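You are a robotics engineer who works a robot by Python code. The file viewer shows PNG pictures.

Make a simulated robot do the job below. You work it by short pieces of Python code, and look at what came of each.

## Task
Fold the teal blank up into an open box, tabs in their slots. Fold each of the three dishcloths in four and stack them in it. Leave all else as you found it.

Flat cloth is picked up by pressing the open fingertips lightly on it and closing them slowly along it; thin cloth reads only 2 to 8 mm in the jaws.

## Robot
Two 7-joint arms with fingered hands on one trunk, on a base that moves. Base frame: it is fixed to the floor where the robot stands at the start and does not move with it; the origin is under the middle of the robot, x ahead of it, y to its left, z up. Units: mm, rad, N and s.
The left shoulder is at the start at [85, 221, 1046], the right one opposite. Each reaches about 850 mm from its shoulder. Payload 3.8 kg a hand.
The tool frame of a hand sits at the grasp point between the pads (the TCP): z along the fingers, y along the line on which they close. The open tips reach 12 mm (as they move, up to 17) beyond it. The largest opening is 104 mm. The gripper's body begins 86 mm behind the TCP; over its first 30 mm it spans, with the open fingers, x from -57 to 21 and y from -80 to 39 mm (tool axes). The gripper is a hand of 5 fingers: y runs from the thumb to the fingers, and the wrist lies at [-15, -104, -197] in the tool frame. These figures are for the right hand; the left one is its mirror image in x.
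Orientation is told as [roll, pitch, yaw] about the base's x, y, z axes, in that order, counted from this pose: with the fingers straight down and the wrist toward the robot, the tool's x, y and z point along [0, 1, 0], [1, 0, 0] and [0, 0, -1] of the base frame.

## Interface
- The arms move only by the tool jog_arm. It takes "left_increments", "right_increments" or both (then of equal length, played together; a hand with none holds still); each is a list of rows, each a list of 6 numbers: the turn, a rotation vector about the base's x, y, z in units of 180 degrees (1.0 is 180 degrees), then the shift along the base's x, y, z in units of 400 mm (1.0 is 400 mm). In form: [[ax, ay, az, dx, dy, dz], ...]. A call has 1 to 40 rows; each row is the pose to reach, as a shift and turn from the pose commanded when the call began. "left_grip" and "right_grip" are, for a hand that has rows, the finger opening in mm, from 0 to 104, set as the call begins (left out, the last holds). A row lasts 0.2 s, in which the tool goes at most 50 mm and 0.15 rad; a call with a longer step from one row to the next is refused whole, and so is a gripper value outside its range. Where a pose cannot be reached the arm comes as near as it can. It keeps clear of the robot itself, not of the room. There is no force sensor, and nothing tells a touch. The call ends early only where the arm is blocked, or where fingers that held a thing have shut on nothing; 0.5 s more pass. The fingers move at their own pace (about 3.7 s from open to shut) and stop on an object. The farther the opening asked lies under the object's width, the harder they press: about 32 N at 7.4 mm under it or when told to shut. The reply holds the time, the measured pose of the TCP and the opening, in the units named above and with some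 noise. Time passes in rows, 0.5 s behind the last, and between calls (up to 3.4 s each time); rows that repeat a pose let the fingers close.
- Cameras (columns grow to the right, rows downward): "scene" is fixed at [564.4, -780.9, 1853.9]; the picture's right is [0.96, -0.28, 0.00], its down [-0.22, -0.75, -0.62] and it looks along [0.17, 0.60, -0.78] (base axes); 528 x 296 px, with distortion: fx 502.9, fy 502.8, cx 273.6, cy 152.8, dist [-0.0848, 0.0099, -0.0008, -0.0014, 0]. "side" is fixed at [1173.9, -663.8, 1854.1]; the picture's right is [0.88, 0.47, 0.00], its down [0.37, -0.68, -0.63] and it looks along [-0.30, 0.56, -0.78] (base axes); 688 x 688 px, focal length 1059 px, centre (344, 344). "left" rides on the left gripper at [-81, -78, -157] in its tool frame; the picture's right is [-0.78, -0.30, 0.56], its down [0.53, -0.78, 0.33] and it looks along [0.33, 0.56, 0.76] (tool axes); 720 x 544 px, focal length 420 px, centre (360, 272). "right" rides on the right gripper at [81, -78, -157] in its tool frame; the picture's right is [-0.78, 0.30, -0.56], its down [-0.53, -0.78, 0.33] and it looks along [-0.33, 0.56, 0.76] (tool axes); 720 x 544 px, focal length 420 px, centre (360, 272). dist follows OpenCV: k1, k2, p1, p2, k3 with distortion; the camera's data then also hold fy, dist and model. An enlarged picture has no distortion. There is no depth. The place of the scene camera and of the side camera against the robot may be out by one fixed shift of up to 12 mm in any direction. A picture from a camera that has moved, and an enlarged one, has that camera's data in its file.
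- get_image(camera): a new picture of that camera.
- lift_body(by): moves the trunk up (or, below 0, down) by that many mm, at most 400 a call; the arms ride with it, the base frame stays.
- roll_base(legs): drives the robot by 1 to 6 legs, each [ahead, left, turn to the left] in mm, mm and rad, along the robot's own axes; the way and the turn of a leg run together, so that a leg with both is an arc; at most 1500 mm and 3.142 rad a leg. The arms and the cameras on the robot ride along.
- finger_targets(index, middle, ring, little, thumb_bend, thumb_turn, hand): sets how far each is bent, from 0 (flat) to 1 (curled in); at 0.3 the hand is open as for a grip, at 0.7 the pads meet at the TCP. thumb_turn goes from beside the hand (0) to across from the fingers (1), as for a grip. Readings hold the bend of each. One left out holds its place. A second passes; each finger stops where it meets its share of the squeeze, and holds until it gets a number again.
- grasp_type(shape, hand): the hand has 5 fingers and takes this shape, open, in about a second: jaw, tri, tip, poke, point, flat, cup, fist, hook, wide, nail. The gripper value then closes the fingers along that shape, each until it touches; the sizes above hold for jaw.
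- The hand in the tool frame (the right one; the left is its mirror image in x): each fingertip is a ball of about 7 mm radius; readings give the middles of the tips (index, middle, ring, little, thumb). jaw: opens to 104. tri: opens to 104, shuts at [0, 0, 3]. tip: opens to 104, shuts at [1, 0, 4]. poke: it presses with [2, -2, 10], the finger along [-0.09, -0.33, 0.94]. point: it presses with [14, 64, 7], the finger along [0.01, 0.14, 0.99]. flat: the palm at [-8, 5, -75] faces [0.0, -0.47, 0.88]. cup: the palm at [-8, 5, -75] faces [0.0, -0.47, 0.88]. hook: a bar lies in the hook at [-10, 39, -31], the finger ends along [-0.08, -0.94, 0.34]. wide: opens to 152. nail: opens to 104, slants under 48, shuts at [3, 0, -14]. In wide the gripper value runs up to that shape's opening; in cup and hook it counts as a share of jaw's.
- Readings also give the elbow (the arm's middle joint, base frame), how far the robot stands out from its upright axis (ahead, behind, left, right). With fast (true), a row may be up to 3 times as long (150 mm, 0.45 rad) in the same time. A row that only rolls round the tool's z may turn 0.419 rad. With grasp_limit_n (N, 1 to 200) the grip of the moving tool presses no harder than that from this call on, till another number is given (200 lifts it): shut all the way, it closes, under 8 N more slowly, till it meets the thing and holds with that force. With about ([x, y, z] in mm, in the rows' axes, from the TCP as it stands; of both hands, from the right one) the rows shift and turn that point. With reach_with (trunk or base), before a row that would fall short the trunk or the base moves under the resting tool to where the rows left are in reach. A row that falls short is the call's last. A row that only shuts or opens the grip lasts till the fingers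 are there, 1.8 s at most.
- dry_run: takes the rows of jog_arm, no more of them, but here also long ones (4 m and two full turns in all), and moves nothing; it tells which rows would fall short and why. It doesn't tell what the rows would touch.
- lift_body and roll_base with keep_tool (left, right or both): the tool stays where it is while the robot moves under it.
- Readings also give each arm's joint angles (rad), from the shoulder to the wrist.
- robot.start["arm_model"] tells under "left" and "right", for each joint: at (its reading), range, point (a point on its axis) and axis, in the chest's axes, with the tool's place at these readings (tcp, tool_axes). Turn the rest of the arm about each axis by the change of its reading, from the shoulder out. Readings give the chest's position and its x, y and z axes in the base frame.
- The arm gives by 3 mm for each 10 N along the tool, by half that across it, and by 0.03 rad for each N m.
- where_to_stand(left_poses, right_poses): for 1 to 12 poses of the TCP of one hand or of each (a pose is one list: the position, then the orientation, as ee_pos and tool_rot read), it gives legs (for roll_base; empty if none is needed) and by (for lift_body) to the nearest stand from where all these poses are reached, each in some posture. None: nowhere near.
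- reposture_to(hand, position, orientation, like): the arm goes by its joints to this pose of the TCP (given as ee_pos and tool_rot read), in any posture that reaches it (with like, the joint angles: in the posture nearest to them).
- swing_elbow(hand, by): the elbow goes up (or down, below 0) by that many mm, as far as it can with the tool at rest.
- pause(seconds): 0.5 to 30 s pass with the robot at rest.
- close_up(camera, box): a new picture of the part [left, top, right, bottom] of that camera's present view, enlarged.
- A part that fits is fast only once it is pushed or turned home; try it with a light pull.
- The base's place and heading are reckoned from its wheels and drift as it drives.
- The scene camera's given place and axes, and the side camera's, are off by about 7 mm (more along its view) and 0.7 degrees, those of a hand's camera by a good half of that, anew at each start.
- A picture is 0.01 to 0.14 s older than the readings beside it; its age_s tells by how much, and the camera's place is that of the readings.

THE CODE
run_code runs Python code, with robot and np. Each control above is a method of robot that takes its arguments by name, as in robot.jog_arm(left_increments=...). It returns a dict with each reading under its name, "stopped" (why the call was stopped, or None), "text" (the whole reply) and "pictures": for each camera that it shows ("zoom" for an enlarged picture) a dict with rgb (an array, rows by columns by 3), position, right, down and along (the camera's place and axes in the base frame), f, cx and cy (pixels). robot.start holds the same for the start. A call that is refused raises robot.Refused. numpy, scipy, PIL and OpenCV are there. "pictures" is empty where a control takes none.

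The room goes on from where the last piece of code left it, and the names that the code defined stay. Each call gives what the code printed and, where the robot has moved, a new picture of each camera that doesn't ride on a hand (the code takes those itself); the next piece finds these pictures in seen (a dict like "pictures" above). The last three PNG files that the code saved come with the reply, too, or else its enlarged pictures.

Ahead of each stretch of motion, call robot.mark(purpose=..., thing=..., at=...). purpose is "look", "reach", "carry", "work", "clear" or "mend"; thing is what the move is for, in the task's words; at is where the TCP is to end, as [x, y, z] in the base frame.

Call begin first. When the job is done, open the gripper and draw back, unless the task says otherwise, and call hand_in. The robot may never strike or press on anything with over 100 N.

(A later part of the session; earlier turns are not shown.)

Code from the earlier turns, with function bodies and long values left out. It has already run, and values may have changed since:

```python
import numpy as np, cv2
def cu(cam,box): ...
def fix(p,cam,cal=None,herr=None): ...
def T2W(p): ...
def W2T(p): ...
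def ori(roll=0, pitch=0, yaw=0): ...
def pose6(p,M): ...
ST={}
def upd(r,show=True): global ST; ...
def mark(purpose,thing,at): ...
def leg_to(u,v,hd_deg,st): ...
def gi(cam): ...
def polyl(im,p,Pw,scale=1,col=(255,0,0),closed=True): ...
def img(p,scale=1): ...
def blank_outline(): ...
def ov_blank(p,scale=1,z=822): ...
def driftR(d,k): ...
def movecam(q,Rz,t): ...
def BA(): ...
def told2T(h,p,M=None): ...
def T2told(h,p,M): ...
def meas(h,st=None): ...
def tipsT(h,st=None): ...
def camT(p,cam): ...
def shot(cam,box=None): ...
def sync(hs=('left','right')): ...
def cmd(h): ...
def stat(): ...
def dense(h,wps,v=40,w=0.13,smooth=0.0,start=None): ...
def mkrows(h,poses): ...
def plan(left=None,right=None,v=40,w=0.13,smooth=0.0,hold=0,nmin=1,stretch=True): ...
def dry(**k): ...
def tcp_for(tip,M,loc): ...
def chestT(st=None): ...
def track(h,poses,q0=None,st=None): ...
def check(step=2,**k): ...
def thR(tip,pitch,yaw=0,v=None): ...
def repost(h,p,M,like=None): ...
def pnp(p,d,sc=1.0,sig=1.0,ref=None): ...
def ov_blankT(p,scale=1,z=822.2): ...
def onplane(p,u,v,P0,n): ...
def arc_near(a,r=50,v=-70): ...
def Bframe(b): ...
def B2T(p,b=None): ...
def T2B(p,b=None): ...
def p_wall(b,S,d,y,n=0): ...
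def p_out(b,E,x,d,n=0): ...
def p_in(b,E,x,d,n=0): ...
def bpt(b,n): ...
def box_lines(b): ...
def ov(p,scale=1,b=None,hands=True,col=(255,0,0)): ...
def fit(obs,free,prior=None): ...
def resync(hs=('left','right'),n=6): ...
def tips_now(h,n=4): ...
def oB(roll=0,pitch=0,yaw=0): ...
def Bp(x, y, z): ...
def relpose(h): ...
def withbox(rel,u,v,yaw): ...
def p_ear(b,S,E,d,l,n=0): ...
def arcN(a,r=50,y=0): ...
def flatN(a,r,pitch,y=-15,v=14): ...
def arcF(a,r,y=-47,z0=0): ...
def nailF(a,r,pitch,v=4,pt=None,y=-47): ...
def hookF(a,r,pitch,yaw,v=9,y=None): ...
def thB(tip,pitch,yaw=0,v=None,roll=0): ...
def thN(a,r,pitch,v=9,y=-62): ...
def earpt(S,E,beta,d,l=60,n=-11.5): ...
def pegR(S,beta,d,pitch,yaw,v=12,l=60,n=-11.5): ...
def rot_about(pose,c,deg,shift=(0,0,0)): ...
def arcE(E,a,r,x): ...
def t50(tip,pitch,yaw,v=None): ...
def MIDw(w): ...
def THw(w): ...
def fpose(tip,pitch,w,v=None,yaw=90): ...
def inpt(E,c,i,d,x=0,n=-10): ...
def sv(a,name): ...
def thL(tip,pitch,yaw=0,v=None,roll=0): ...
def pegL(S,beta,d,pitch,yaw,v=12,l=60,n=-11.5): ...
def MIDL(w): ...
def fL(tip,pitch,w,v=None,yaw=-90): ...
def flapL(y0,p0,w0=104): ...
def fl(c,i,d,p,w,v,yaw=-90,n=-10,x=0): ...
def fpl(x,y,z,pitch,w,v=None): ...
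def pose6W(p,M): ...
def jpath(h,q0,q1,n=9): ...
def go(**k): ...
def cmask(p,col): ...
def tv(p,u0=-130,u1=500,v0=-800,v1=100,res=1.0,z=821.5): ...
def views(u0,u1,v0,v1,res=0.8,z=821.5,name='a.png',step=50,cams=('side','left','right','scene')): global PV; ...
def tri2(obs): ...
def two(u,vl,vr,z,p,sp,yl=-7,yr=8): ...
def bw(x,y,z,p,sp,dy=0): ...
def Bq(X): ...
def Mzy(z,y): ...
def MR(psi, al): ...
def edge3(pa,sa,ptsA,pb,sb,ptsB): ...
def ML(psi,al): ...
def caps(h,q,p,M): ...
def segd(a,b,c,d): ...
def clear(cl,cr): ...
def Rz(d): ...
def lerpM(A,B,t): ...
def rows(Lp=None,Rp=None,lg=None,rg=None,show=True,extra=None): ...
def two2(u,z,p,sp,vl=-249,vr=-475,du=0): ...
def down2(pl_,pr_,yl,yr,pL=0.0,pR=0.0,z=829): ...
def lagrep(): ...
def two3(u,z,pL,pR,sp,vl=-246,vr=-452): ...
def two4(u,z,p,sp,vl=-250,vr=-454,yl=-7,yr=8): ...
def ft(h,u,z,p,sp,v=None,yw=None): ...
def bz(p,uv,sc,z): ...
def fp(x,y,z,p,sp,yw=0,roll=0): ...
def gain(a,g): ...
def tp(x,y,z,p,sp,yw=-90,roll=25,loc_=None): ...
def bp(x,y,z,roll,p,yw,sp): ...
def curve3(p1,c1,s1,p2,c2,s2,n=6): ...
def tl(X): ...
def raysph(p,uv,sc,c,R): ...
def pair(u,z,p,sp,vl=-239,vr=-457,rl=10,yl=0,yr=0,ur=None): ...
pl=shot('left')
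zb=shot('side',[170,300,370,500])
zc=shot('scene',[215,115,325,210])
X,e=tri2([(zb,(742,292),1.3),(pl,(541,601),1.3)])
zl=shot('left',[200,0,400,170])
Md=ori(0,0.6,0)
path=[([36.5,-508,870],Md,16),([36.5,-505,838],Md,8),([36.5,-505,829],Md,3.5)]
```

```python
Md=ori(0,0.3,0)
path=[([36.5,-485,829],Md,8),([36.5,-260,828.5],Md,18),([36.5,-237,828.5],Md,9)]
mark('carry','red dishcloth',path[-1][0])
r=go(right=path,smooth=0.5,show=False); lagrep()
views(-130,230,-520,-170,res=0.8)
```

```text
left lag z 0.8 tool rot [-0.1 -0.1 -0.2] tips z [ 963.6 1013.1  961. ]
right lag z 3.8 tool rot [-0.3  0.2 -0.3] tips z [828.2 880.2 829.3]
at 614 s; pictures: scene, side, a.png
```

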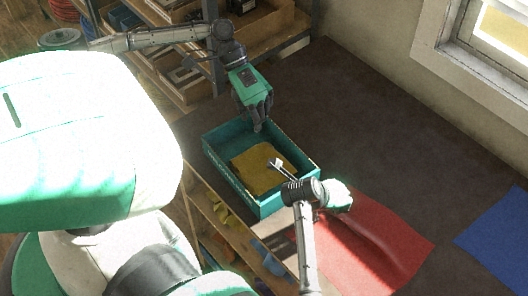

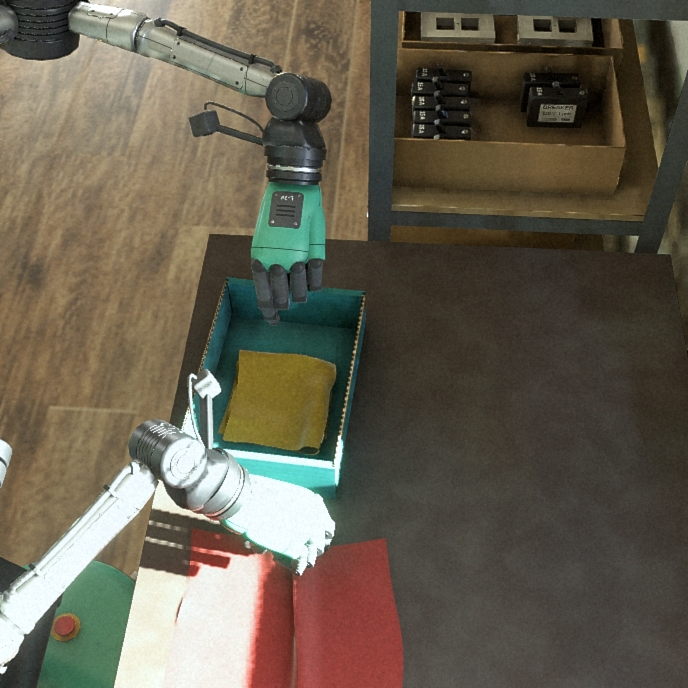

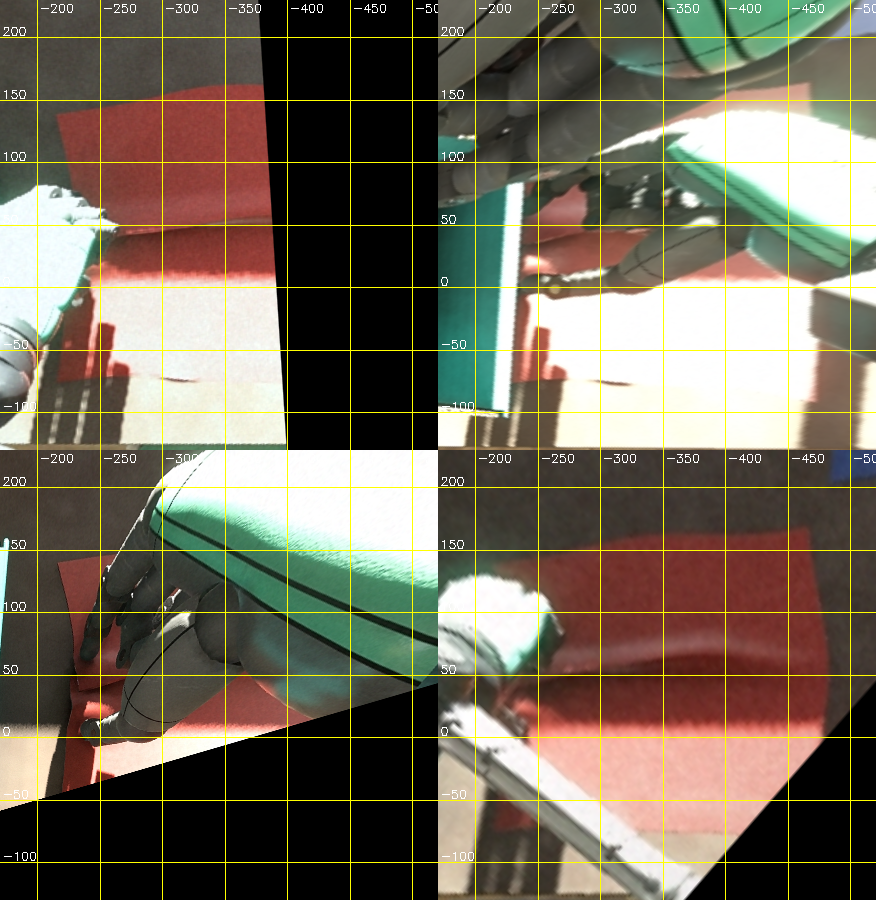

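```python
stat(); print(np.round(ST['right_fingertips'],1),tipsT('right')[[0,4]].round(1))
sv(img(PV['right'],1.3),'a.png'); zc=shot('scene',[280,170,450,296]); sv(img(zc,2),'b.png')
```

```text
left T [  6.   -3.3 965.8] [ -0.1  -4.1 -93.8] lag [-0.7  0.6  0.8] [-0.1  0.1  0.2] w 35.5 tip [0.56, 0.93, 0.95, 0.97, 0.57, 1.0] q [1.11, 1.1, -1.16, 1.61, 2.03, -1.28, -1.3] elb [-275.  226. 1177.]
right T [  36.7 -237.6  832.3] [0.2 0.  0.3] lag [ 0.2 -0.6  3.8] [ 0.2 -0.3  0.3] w 47.0 tip [0.53, 0.94, 0.96, 0.97, 0.51, 1.0] q [0.5, 0.24, -0.89, 1.68, -0.0, -1.37, 0.92] elb [-270. -512.  992.]
t 613.7 base T [-438.6 -242. ] 0.4 chest [-454.5 -244.  1246.3] bow 3.0 [-317.0, 139.0]
[[ -0.4  28.9   4.1]
 [ -7.3  -4.4 -47.9]
 [-25.4  -5.9 -57. ]
 [-36.1  -7.2 -63.2]
 [ -1.8 -30.7   3. ]] [[  65.6 -237.9  828.2]
 [   6.1 -239.6  829.3]]
at 614 s; pictures: a.png, b.png
```

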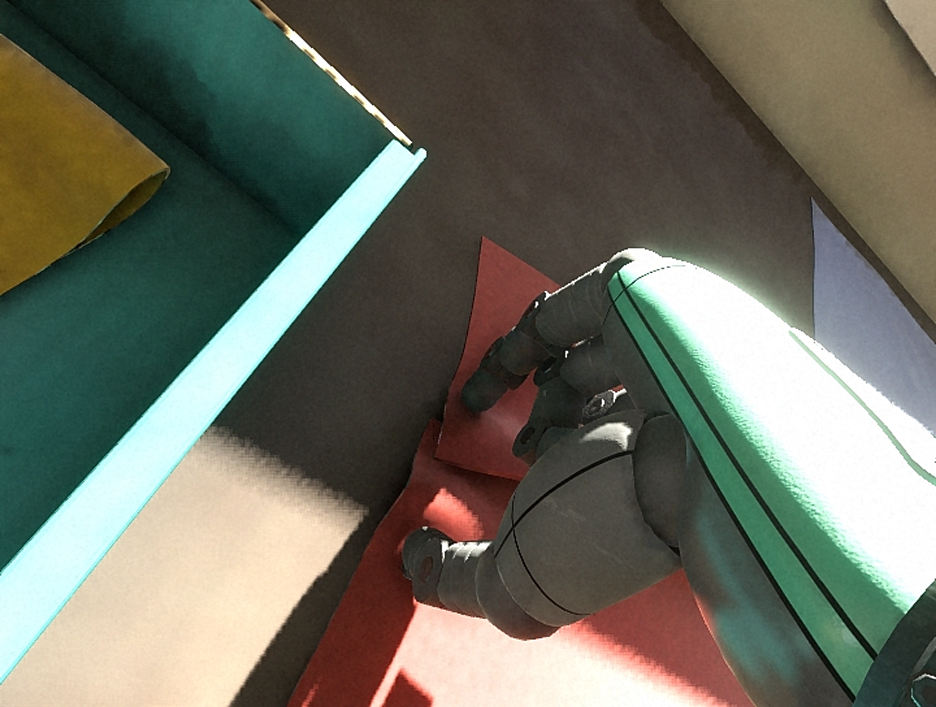

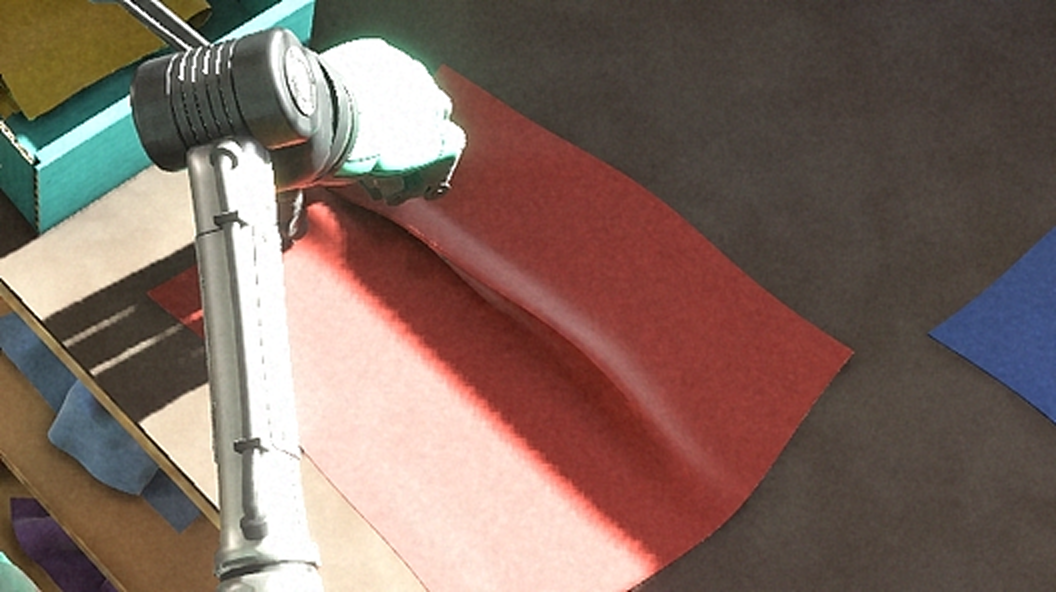

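```python
mark('mend','red dishcloth',cmd('right')[0])
P0=cmd('right')
try: r=rows(Rp=[P0]*6,rg=85,show=False)
except Exception as e: print(e)
lagrep(); print(ST['right_width'],np.round(ST['right_fingertips'],1)[[0,4]])
views(-130,230,-520,-170,res=0.8); sv(img(PV['right'],1.2),'b.png')
```

```text
left lag z 0.8 tool rot [-0.1 -0.1 -0.2] tips z [ 963.6 1013.1  961. ]
right lag z 4.2 tool rot [-0.3  0.4 -0.3] tips z [827.7 881.2 828.5]
85.5 [[  0.   43.1   5. ]
 [  0.2 -46.    4.2]]
at 616 s; pictures: scene, side, a.png, b.png
```

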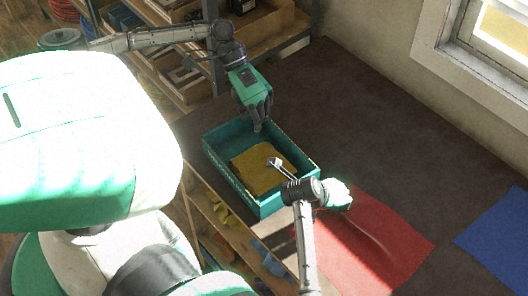

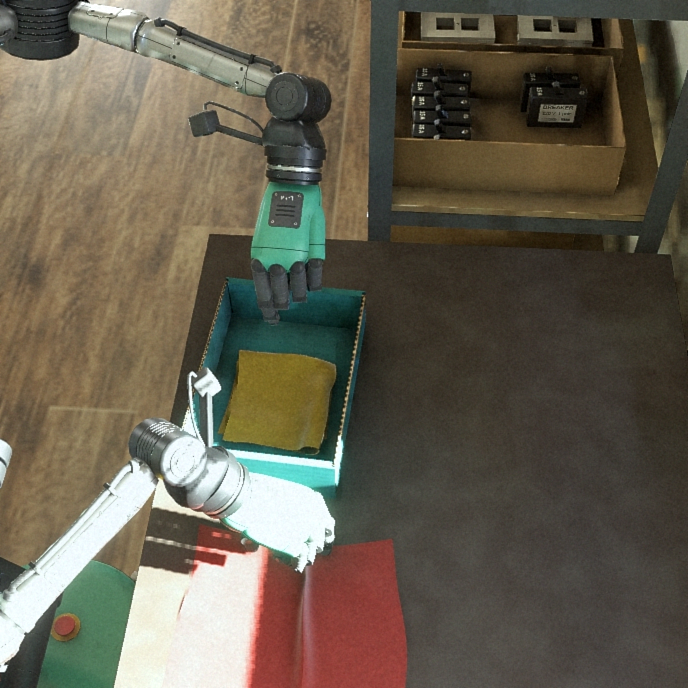

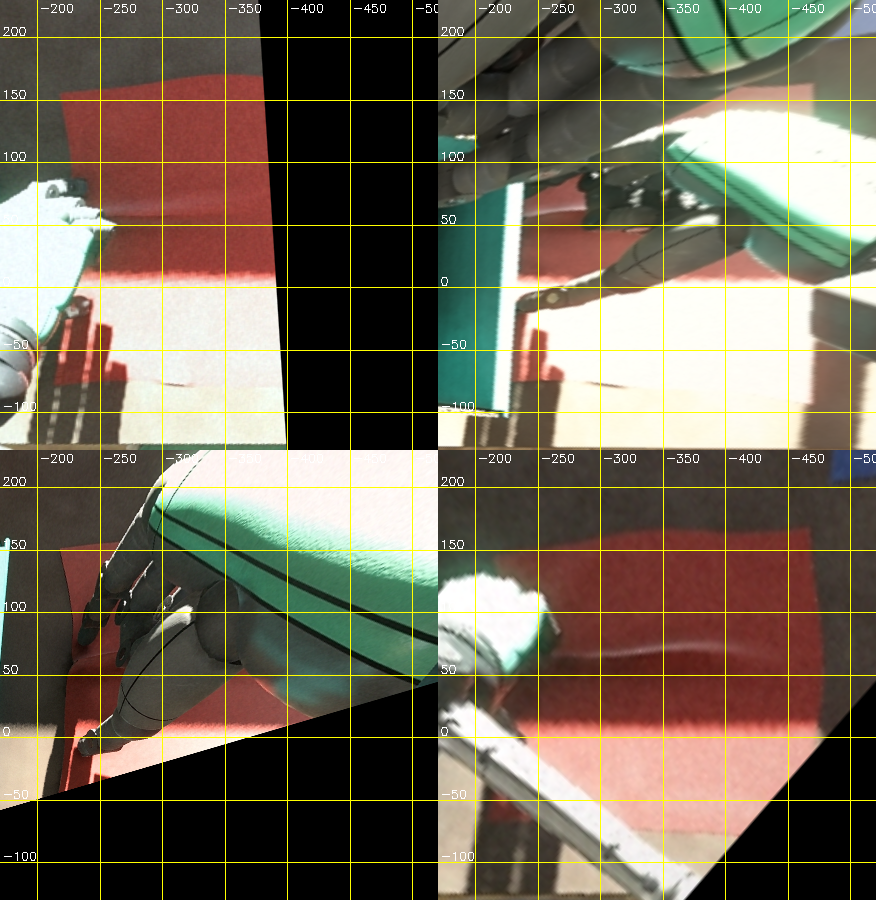

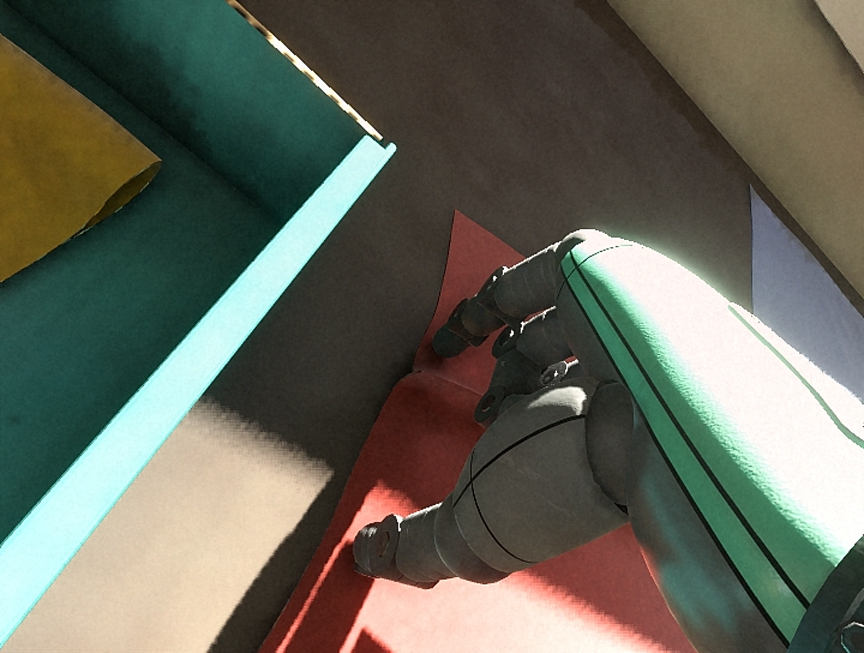

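```python
Rp=[([36.5,-237,850],ori(0,0,0),8),([38,-290,885],ori(3,0,0),22),([40,-420,895],ori(9,0,0),26),([40,-450,880],ori(10,0.5,0),14)]
Lp=[([10,-20,975],ori(0,-3,-85),6),([30,-130,975],ori(-5,0,-40),24),([40,-225,930],ori(-10,0.5,-5),20),([40,-246,880],ori(-10,1,0),14)]
pl_=plan(left=Lp,right=Rp,smooth=0.7)
for i in range(len(pl_['left'])):
    (a,A),(b,B)=pl_['left'][i],pl_['right'][i]
    ca=a+A@np.array([-81,-78,-157]); cb=b+B@np.array([81,-78,-157]); print(i,a.round(),b.round(),'cams',round(np.linalg.norm(ca-cb)),'Rcam-Lhand',round(min(np.linalg.norm(cb-(a+A@np.array([15,-104,-197])*t)) for t in np.linspace(0,1,6))))
```

```text
0 [  8.  -9. 968.] [  37. -237.  834.] cams 271 Rcam-Lhand 157
1 [  9. -14. 971.] [  37. -237.  839.] cams 262 Rcam-Lhand 153
2 [ 10. -19. 974.] [  37. -237.  845.] cams 253 Rcam-Lhand 149
3 [ 12. -32. 975.] [  37. -241.  851.] cams 236 Rcam-Lhand 143
4 [ 15. -50. 975.] [  37. -250.  859.] cams 217 Rcam-Lhand 141
5 [ 19. -67. 975.] [  37. -263.  867.] cams 200 Rcam-Lhand 142
6 [ 22. -85. 975.] [  38. -275.  875.] cams 183 Rcam-Lhand 145
7 [  25. -102.  975.] [  38. -289.  882.] cams 167 Rcam-Lhand 148
8 [  28. -120.  975.] [  38. -305.  886.] cams 154 Rcam-Lhand 149
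9 [  31. -138.  971.] [  39. -323.  888.] cams 144 Rcam-Lhand 152
10 [  33. -155.  963.] [  39. -340.  889.] cams 132 Rcam-Lhand 156
11 [  34. -172.  955.] [  39. -358.  890.] cams 121 Rcam-Lhand 161
12 [  36. -190.  947.] [  39. -376.  892.] cams 110 Rcam-Lhand 162
13 [  38. -207.  938.] [  40. -394.  893.] cams 101 Rcam-Lhand 164
14 [  40. -222.  929.] [  40. -410.  894.] cams 94 Rcam-Lhand 168
15 [  40. -230.  918.] [  40. -424.  892.] cams 95 Rcam-Lhand 175
16 [  40. -235.  905.] [  40. -433.  889.] cams 96 Rcam-Lhand 180
17 [  40. -241.  893.] [  40. -441.  884.] cams 97 Rcam-Lhand 184
18 [  40. -246.  880.] [  40. -450.  880.] cams 99 Rcam-Lhand 189
at 616 s; pictures: none, as the robot has not moved
```

```python
mark('reach','red dishcloth',[40,-246,829])
r=go(left=Lp,right=Rp,lg=60,rg=60,smooth=0.7,show=False)
views(-130,230,-520,-170,res=0.8); sv(np.hstack([img(PV['left']),img(PV['right'])]),'b.png'); print(ST['left_width'],ST['right_width'])
```

```text
58.8 60.8
at 620 s; pictures: scene, side, a.png, b.png
```

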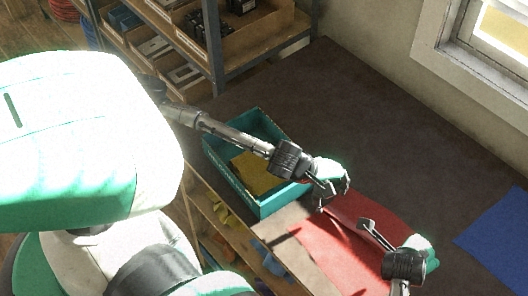

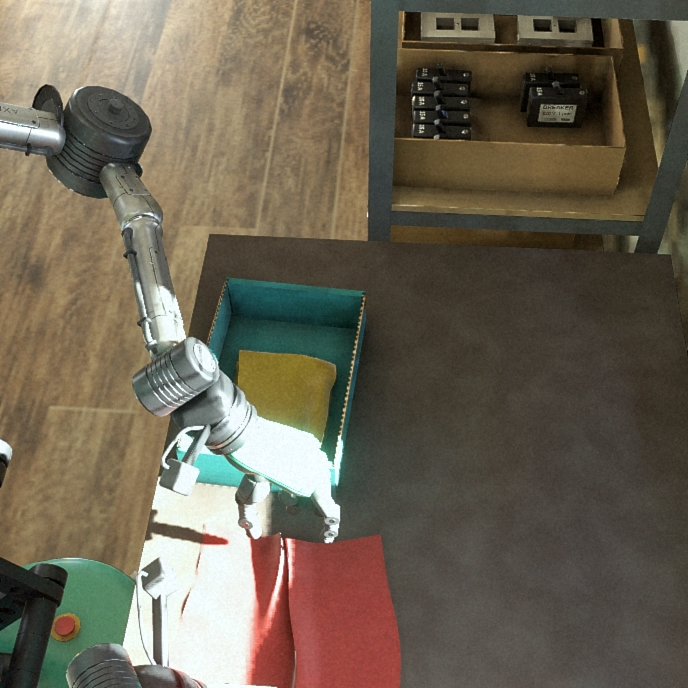

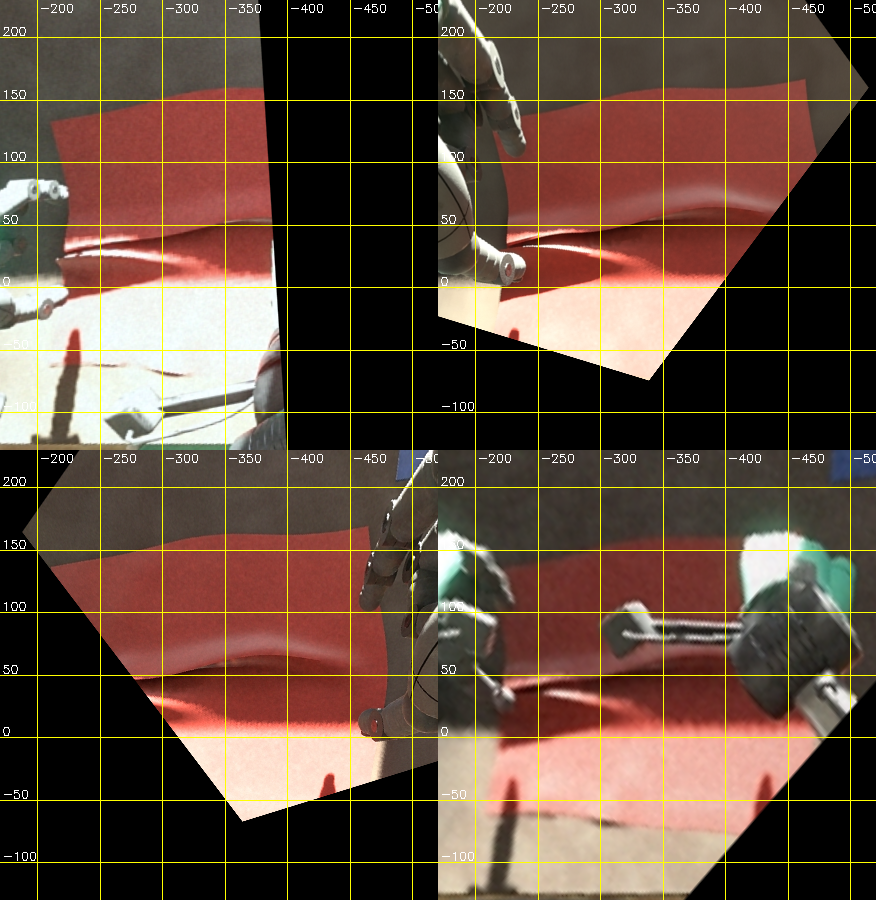

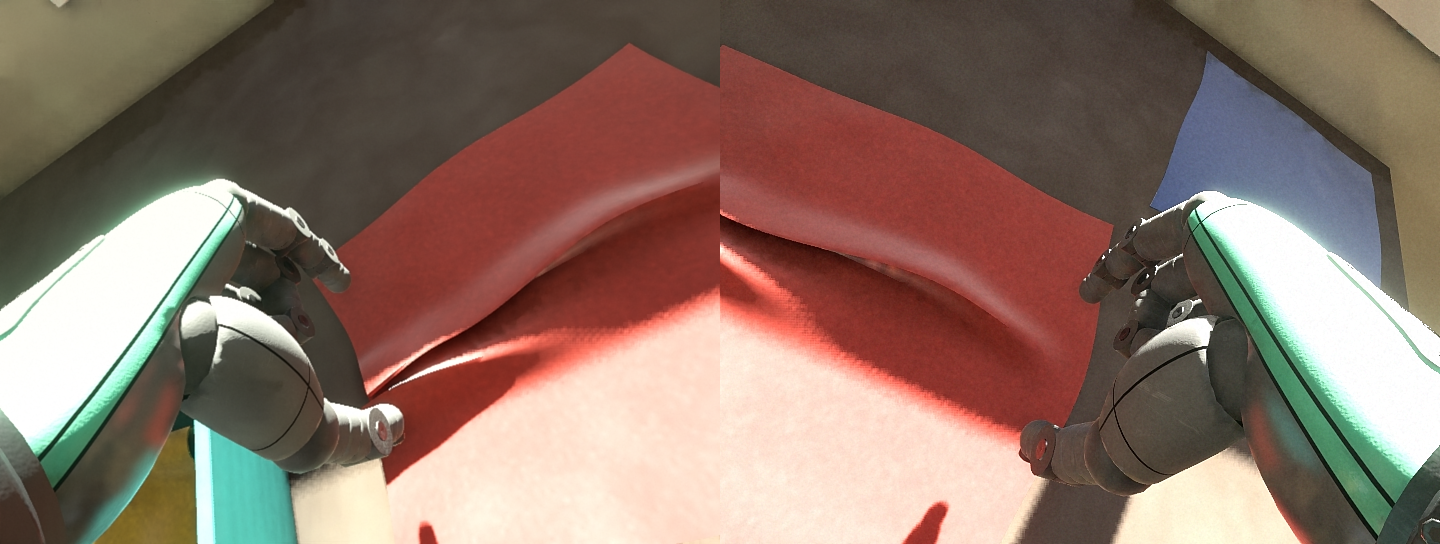

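```python
Ms=ori(-8,1.0,0)
path=[([33,-238,850],Ms,10),([33,-237,836],Ms,5),([33,-237,828.5],Ms,3)]
mark('mend','red dishcloth',[61,-237,827])
r=go(left=path,lg=42,smooth=0.3,show=False); lagrep(); print(ST['left_width'],tipsT('left')[[0,4]].round(1))
r=go(left=[([61,-237,826.8],Ms,3)],lg=100,nmin=10,show=False); lagrep(); print(ST['left_width'],tipsT('left')[[0,4]].round(1))
views(-130,230,-520,-170,res=0.8); sv(np.hstack([img(PV['left']),img(PV['right'])]),'b.png')
```

```text
left lag z 2.9 tool rot [-0.  -0.2  0.1] tips z [827.2 877.4 828.3]
right lag z 0.7 tool rot [-0.1  0.1 -0.1] tips z [877.5 925.1 878.1]
43.0 [[  60.9 -237.   827.2]
 [   4.1 -237.3  828.3]]
left lag z 2.2 tool rot [-0.1 -0.2  0.1] tips z [825.5 875.  828. ]
right lag z 0.7 tool rot [-0.1  0.1 -0.1] tips z [877.5 925.1 878.1]
94.8 [[ 117.1 -237.2  825.5]
 [   3.4 -237.4  828. ]]
at 625 s; pictures: scene, side, a.png, b.png
```

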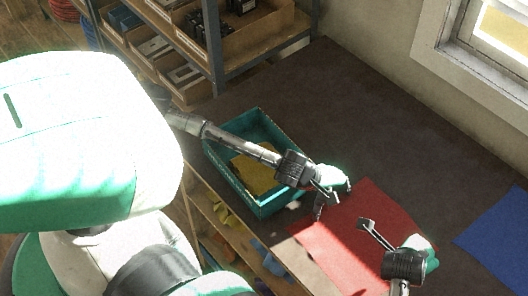

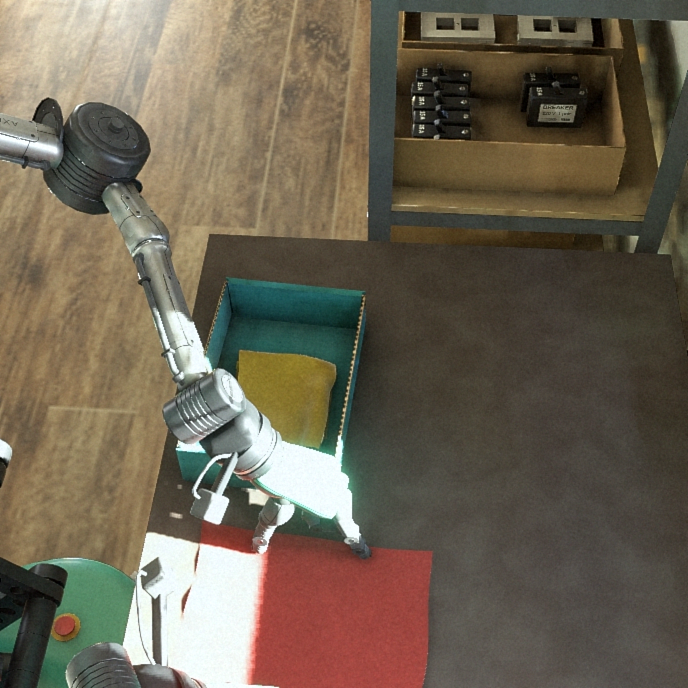

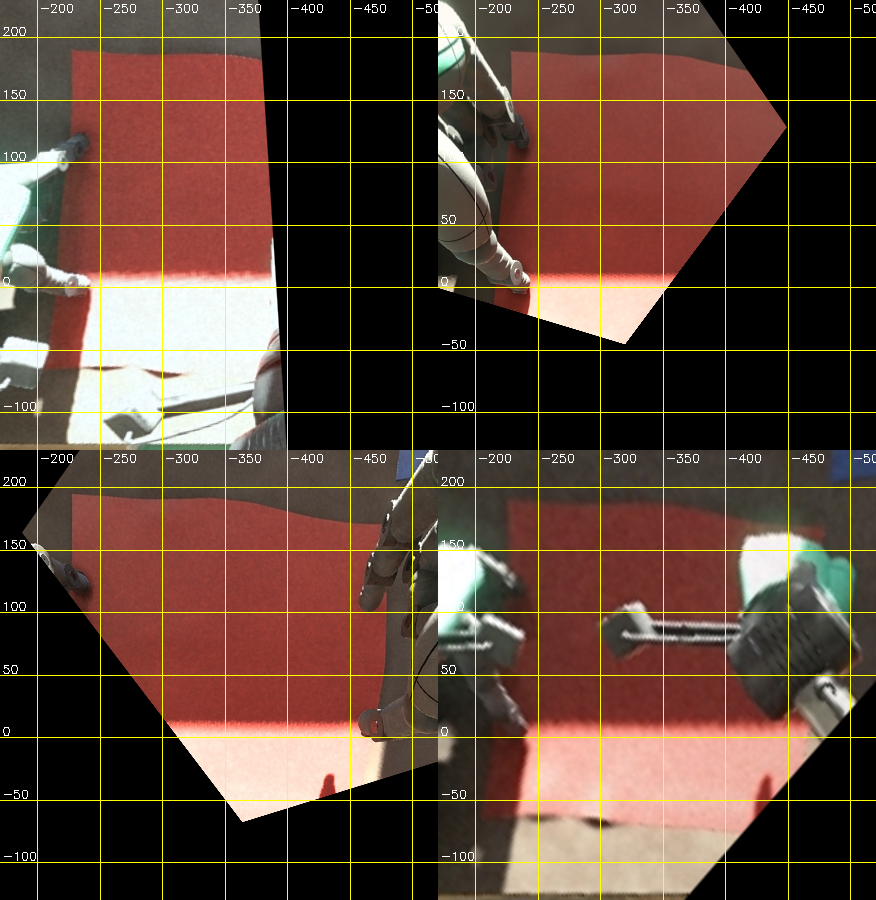

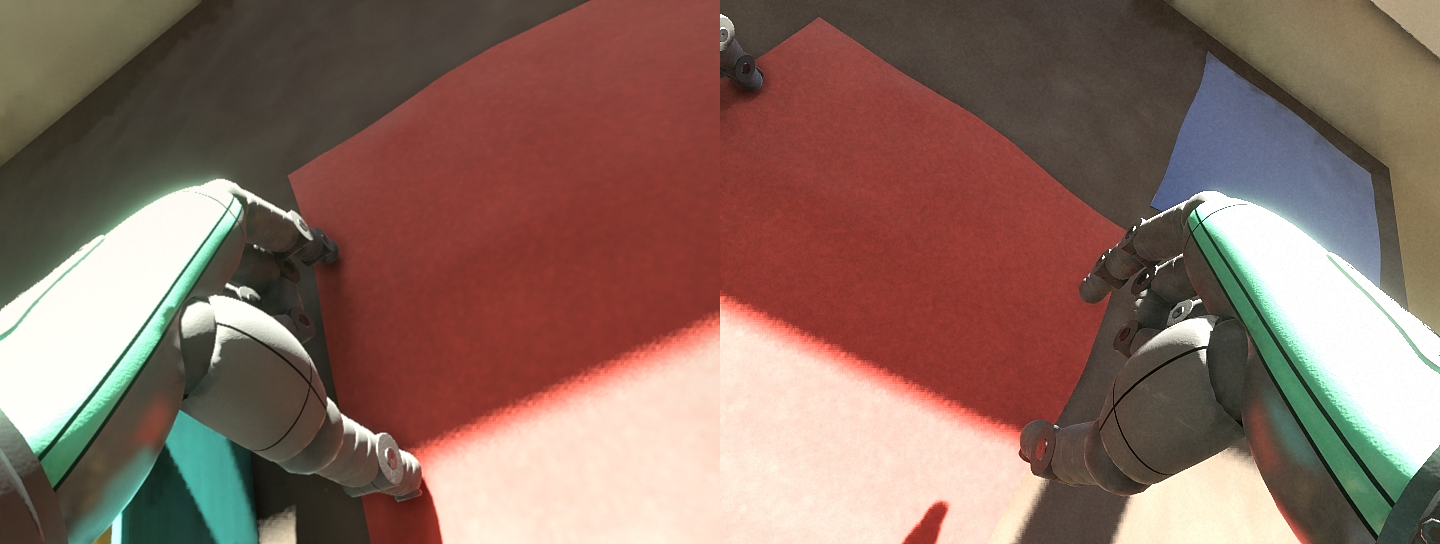

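```python
mark('reach','red dishcloth',[65.5,-243,828])
r=go(left=[([62,-238,846],ori(-9,1,-1),9)],show=False)
ML_=ori(-10,1.0,-5); MR_=ori(10,0.6,-5)
Lp=[([65.5,-243,843],ML_,1.1),([65.5,-243,835],ML_,5),([65.5,-243,827.3],ML_,3)]
Rp=[([46.5,-453,846],MR_,6),([46.5,-453,836],MR_,5),([46.5,-453,828.8],MR_,3)]
r=go(left=Lp,right=Rp,lg=60,smooth=0.3,show=False); lagrep(); print(ST['left_width'],ST['right_width'],tipsT('left')[[0,4]].round(1),tipsT('right')[[0,4]].round(1))
views(-130,230,-520,-170,res=0.8)
```

```text
left lag z 3.6 tool rot [-0.2 -0.3 -0.1] tips z [826.1 877.4 828.7]
right lag z 4.7 tool rot [-0.7  0.3 -0.3] tips z [830.7 877.8 830.6]
50.0 60.5 [[  94.7 -247.1  826.1]
 [  32.6 -241.8  828.7]] [[  83.2 -455.7  830.7]
 [   8.5 -449.8  830.6]]
at 629 s; pictures: scene, side, a.png
```

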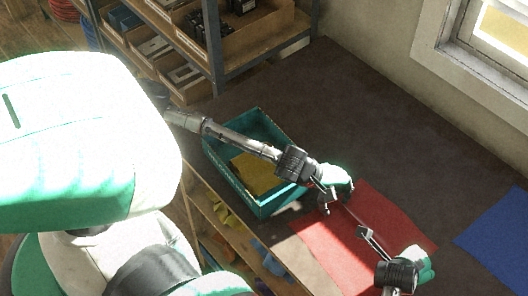

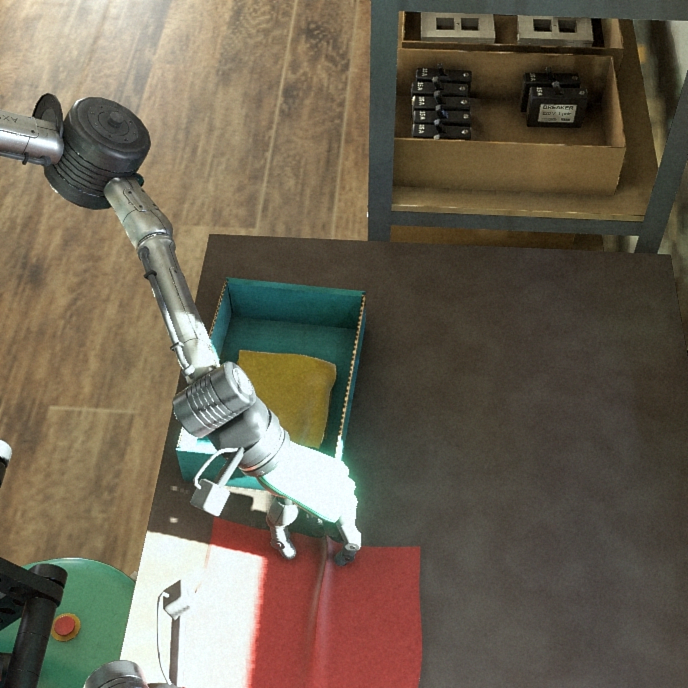

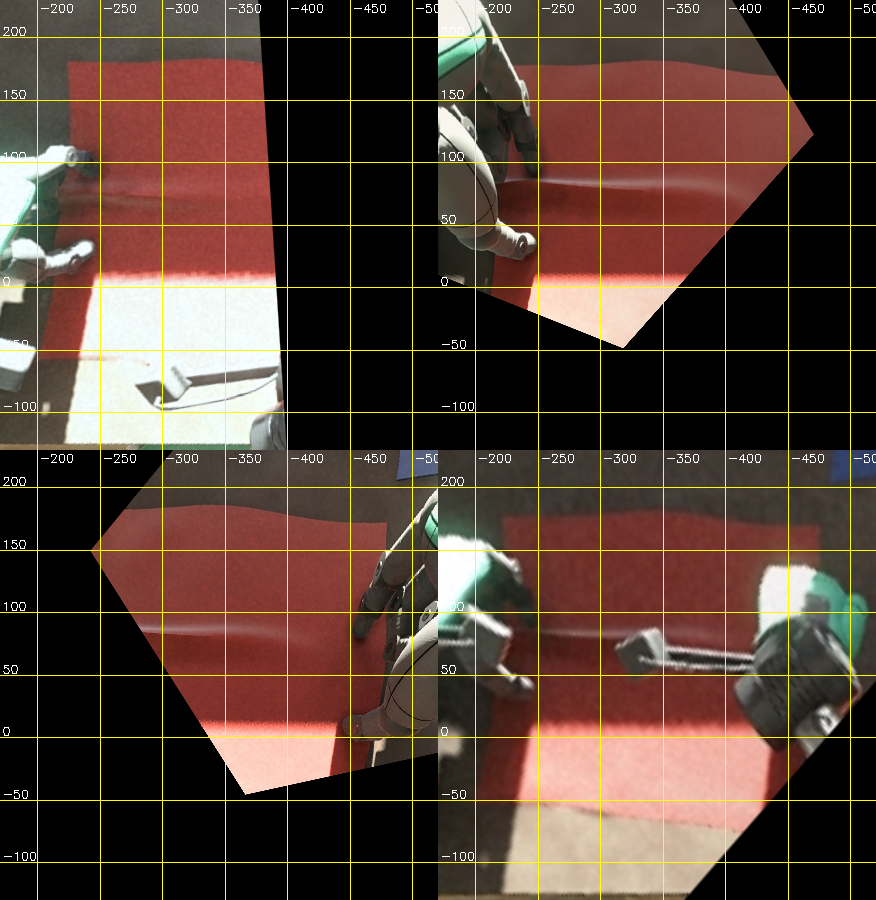

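```python
mark('work','red dishcloth',cmd('left')[0])
try: r=rows(Lp=[cmd('left')]*3,Rp=[cmd('right')]*3,lg=0,rg=0,show=False)
except Exception as e: print(e)
lagrep(); print(ST['left_width'],ST['right_width'],tipsT('left')[[0,4]].round(1),tipsT('right')[[0,4]].round(1))
views(-130,230,-520,-170,res=0.8); sv(np.hstack([img(PV['left']),img(PV['right'])]),'b.png')
```

```text
left lag z 4.2 tool rot [-0.4 -0.3 -0. ] tips z [829.7 886.2 830.4]
right lag z 5.4 tool rot [-0.4  0.3 -0.3] tips z [829.9 888.1 831.7]
8.0 0.0 [[  72.3 -245.9  829.7]
 [  58.2 -243.8  830.4]] [[  55.5 -452.   829.9]
 [  41.3 -452.1  831.7]]
at 633 s; pictures: scene, side, a.png, b.png
```

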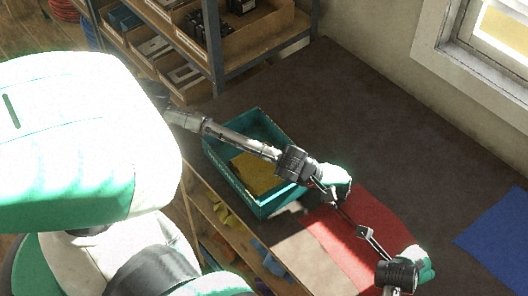

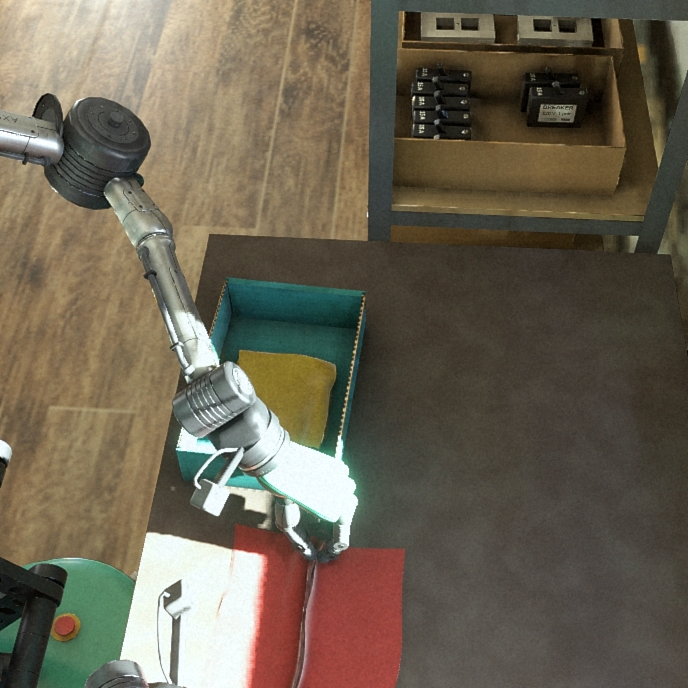

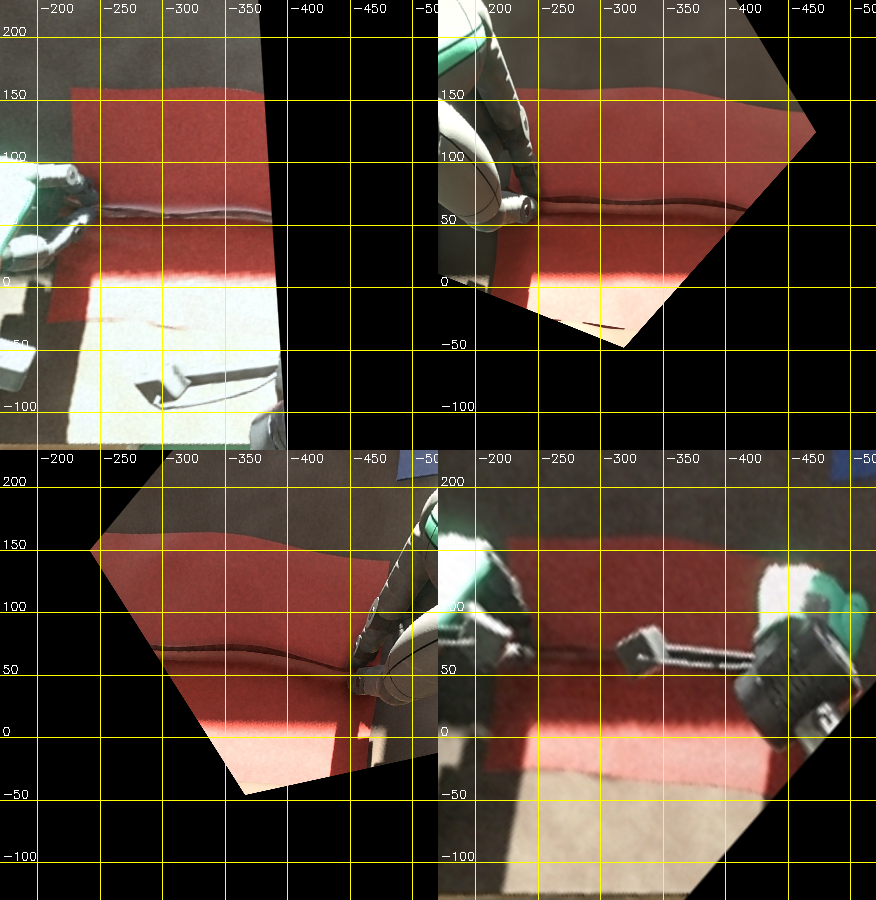

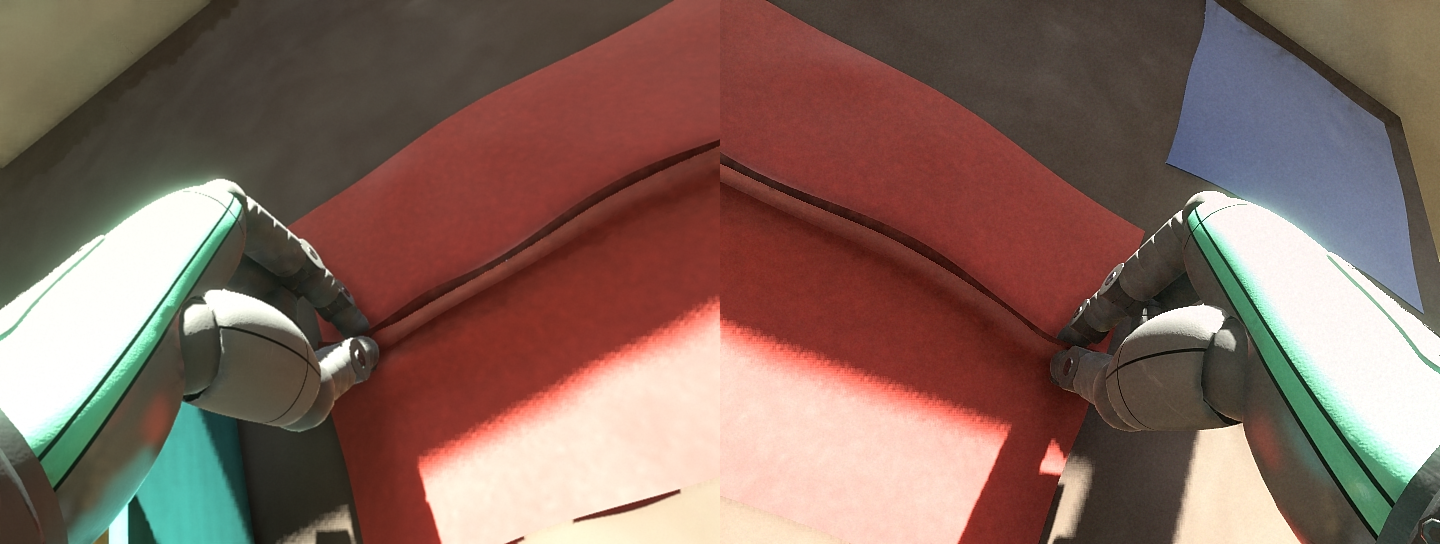

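```python
z1=shot('left',[290,270,470,410]); z2=shot('right',[250,270,430,410]); z3=shot('side',[260,510,380,630])
sv(gain(np.hstack([img(z1,1.2),img(z2,1.2)]),1.6),'a.png'); sv(gain(img(z3,1.3),1.4),'b.png'); print(ST['left_bend'],ST['right_bend'],np.round(ST['left_fingertips'],1)[[0,4]],np.round(ST['right_fingertips'],1)[[0,4]])
```

```text
[0.7, 1.0, 1.0, 1.0, 0.67, 1.0] [0.65, 0.99, 1.0, 1.0, 0.7, 1.0] [[-1.3  7.3  2. ]
 [-0.5 -6.9  1.3]] [[ 1.4  8.6  4.6]
 [ 0.5 -5.5  2.6]]
at 633 s; pictures: a.png, b.png
```

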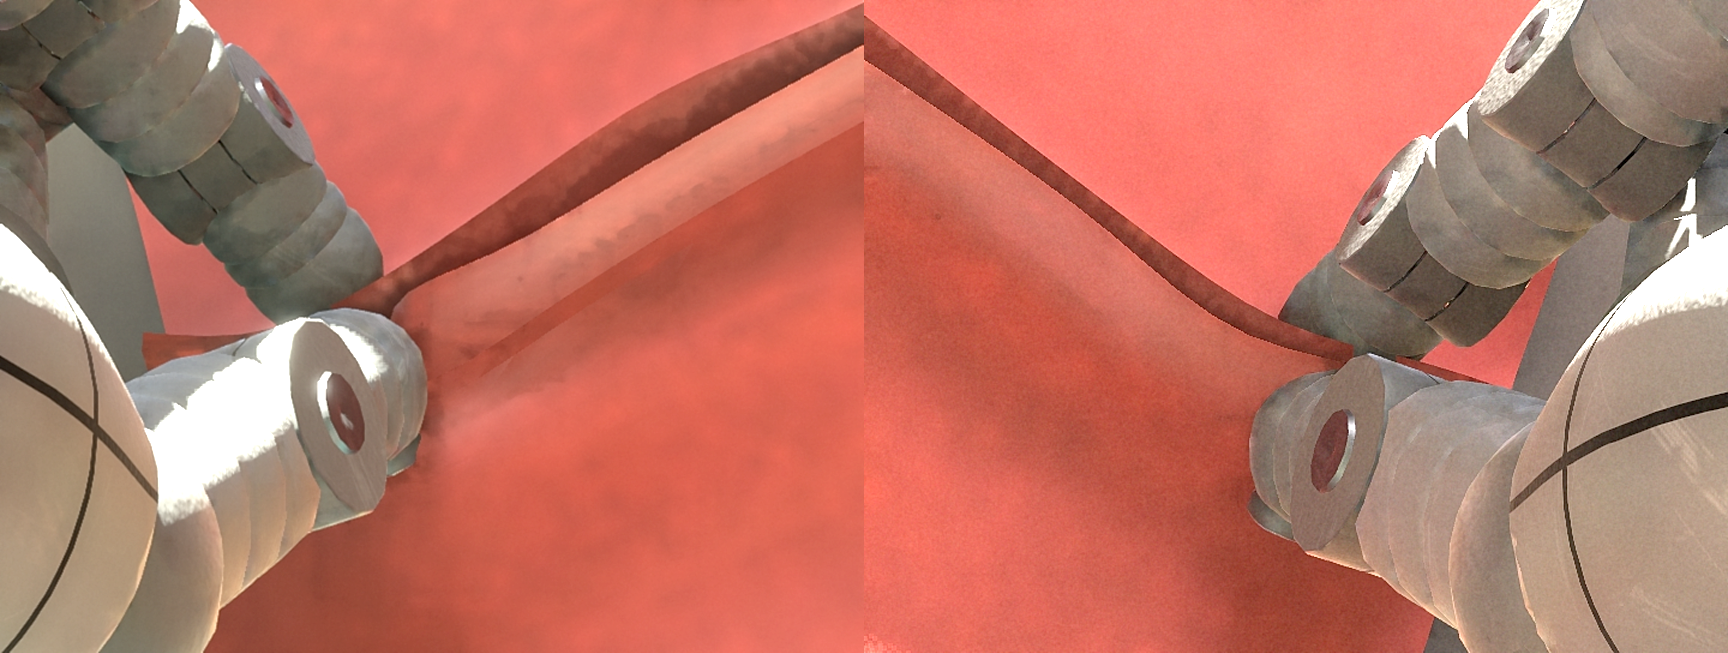

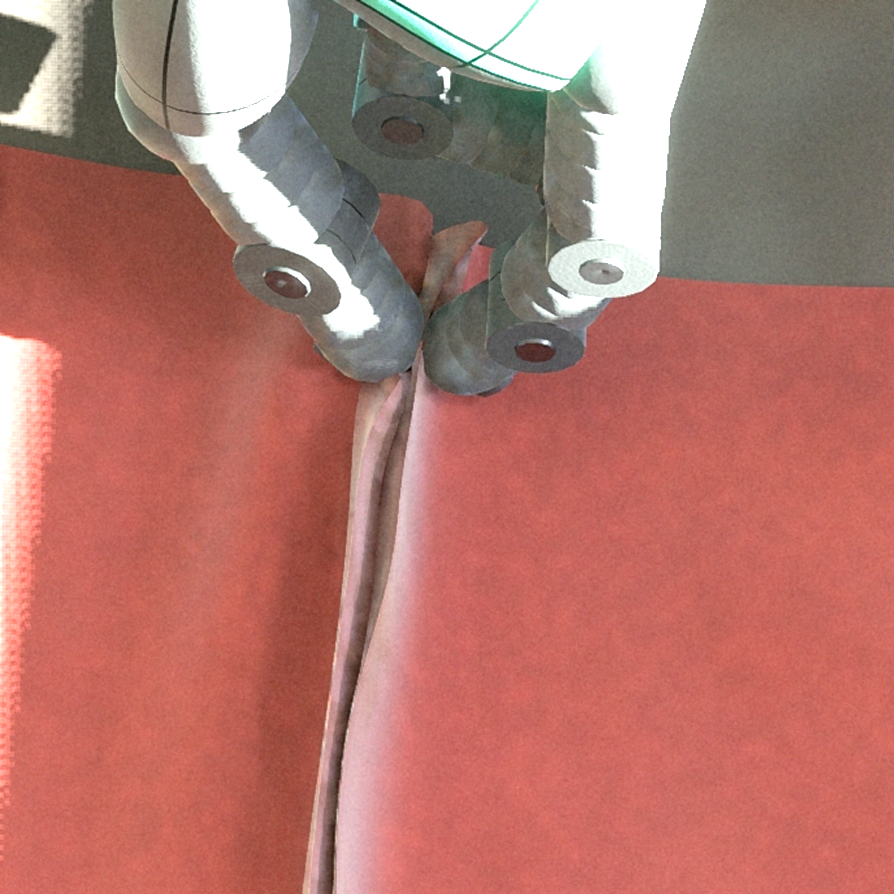

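```python
Lp=[([65.5,-243.5,845],ML_,6),([66,-244,880],ML_,10),([72,-245,925],ori(-10,0,-4),12),([110,-246,945],ori(-10,0,-2),14),([170,-247,942],ori(-10,0,0),14)]
Rp=[([46.5,-453,846],MR_,6),([47,-452.5,881],MR_,10),([57,-453,926],ori(10,0,-4),12),([103,-455,946],ori(10,0,-2),14),([170,-456,943],ori(10,0,0),14)]
mark('work','red dishcloth',Lp[-1][0])
r=go(left=Lp,right=Rp,smooth=0.7,show=False); print(ST['left_width'],ST['right_width'])
pl=shot('left'); pr=shot('right'); zb=shot('side',[320,470,520,670]); zc=shot('scene',[330,140,480,270])
sv(np.hstack([img(pl),img(pr)]),'a.png'); sv(img(zb,1.2),'b.png'); sv(img(zc,1.8),'c.png')
```

```text
6.5 0.0
at 638 s; pictures: scene, side, a.png, b.png, c.png
```

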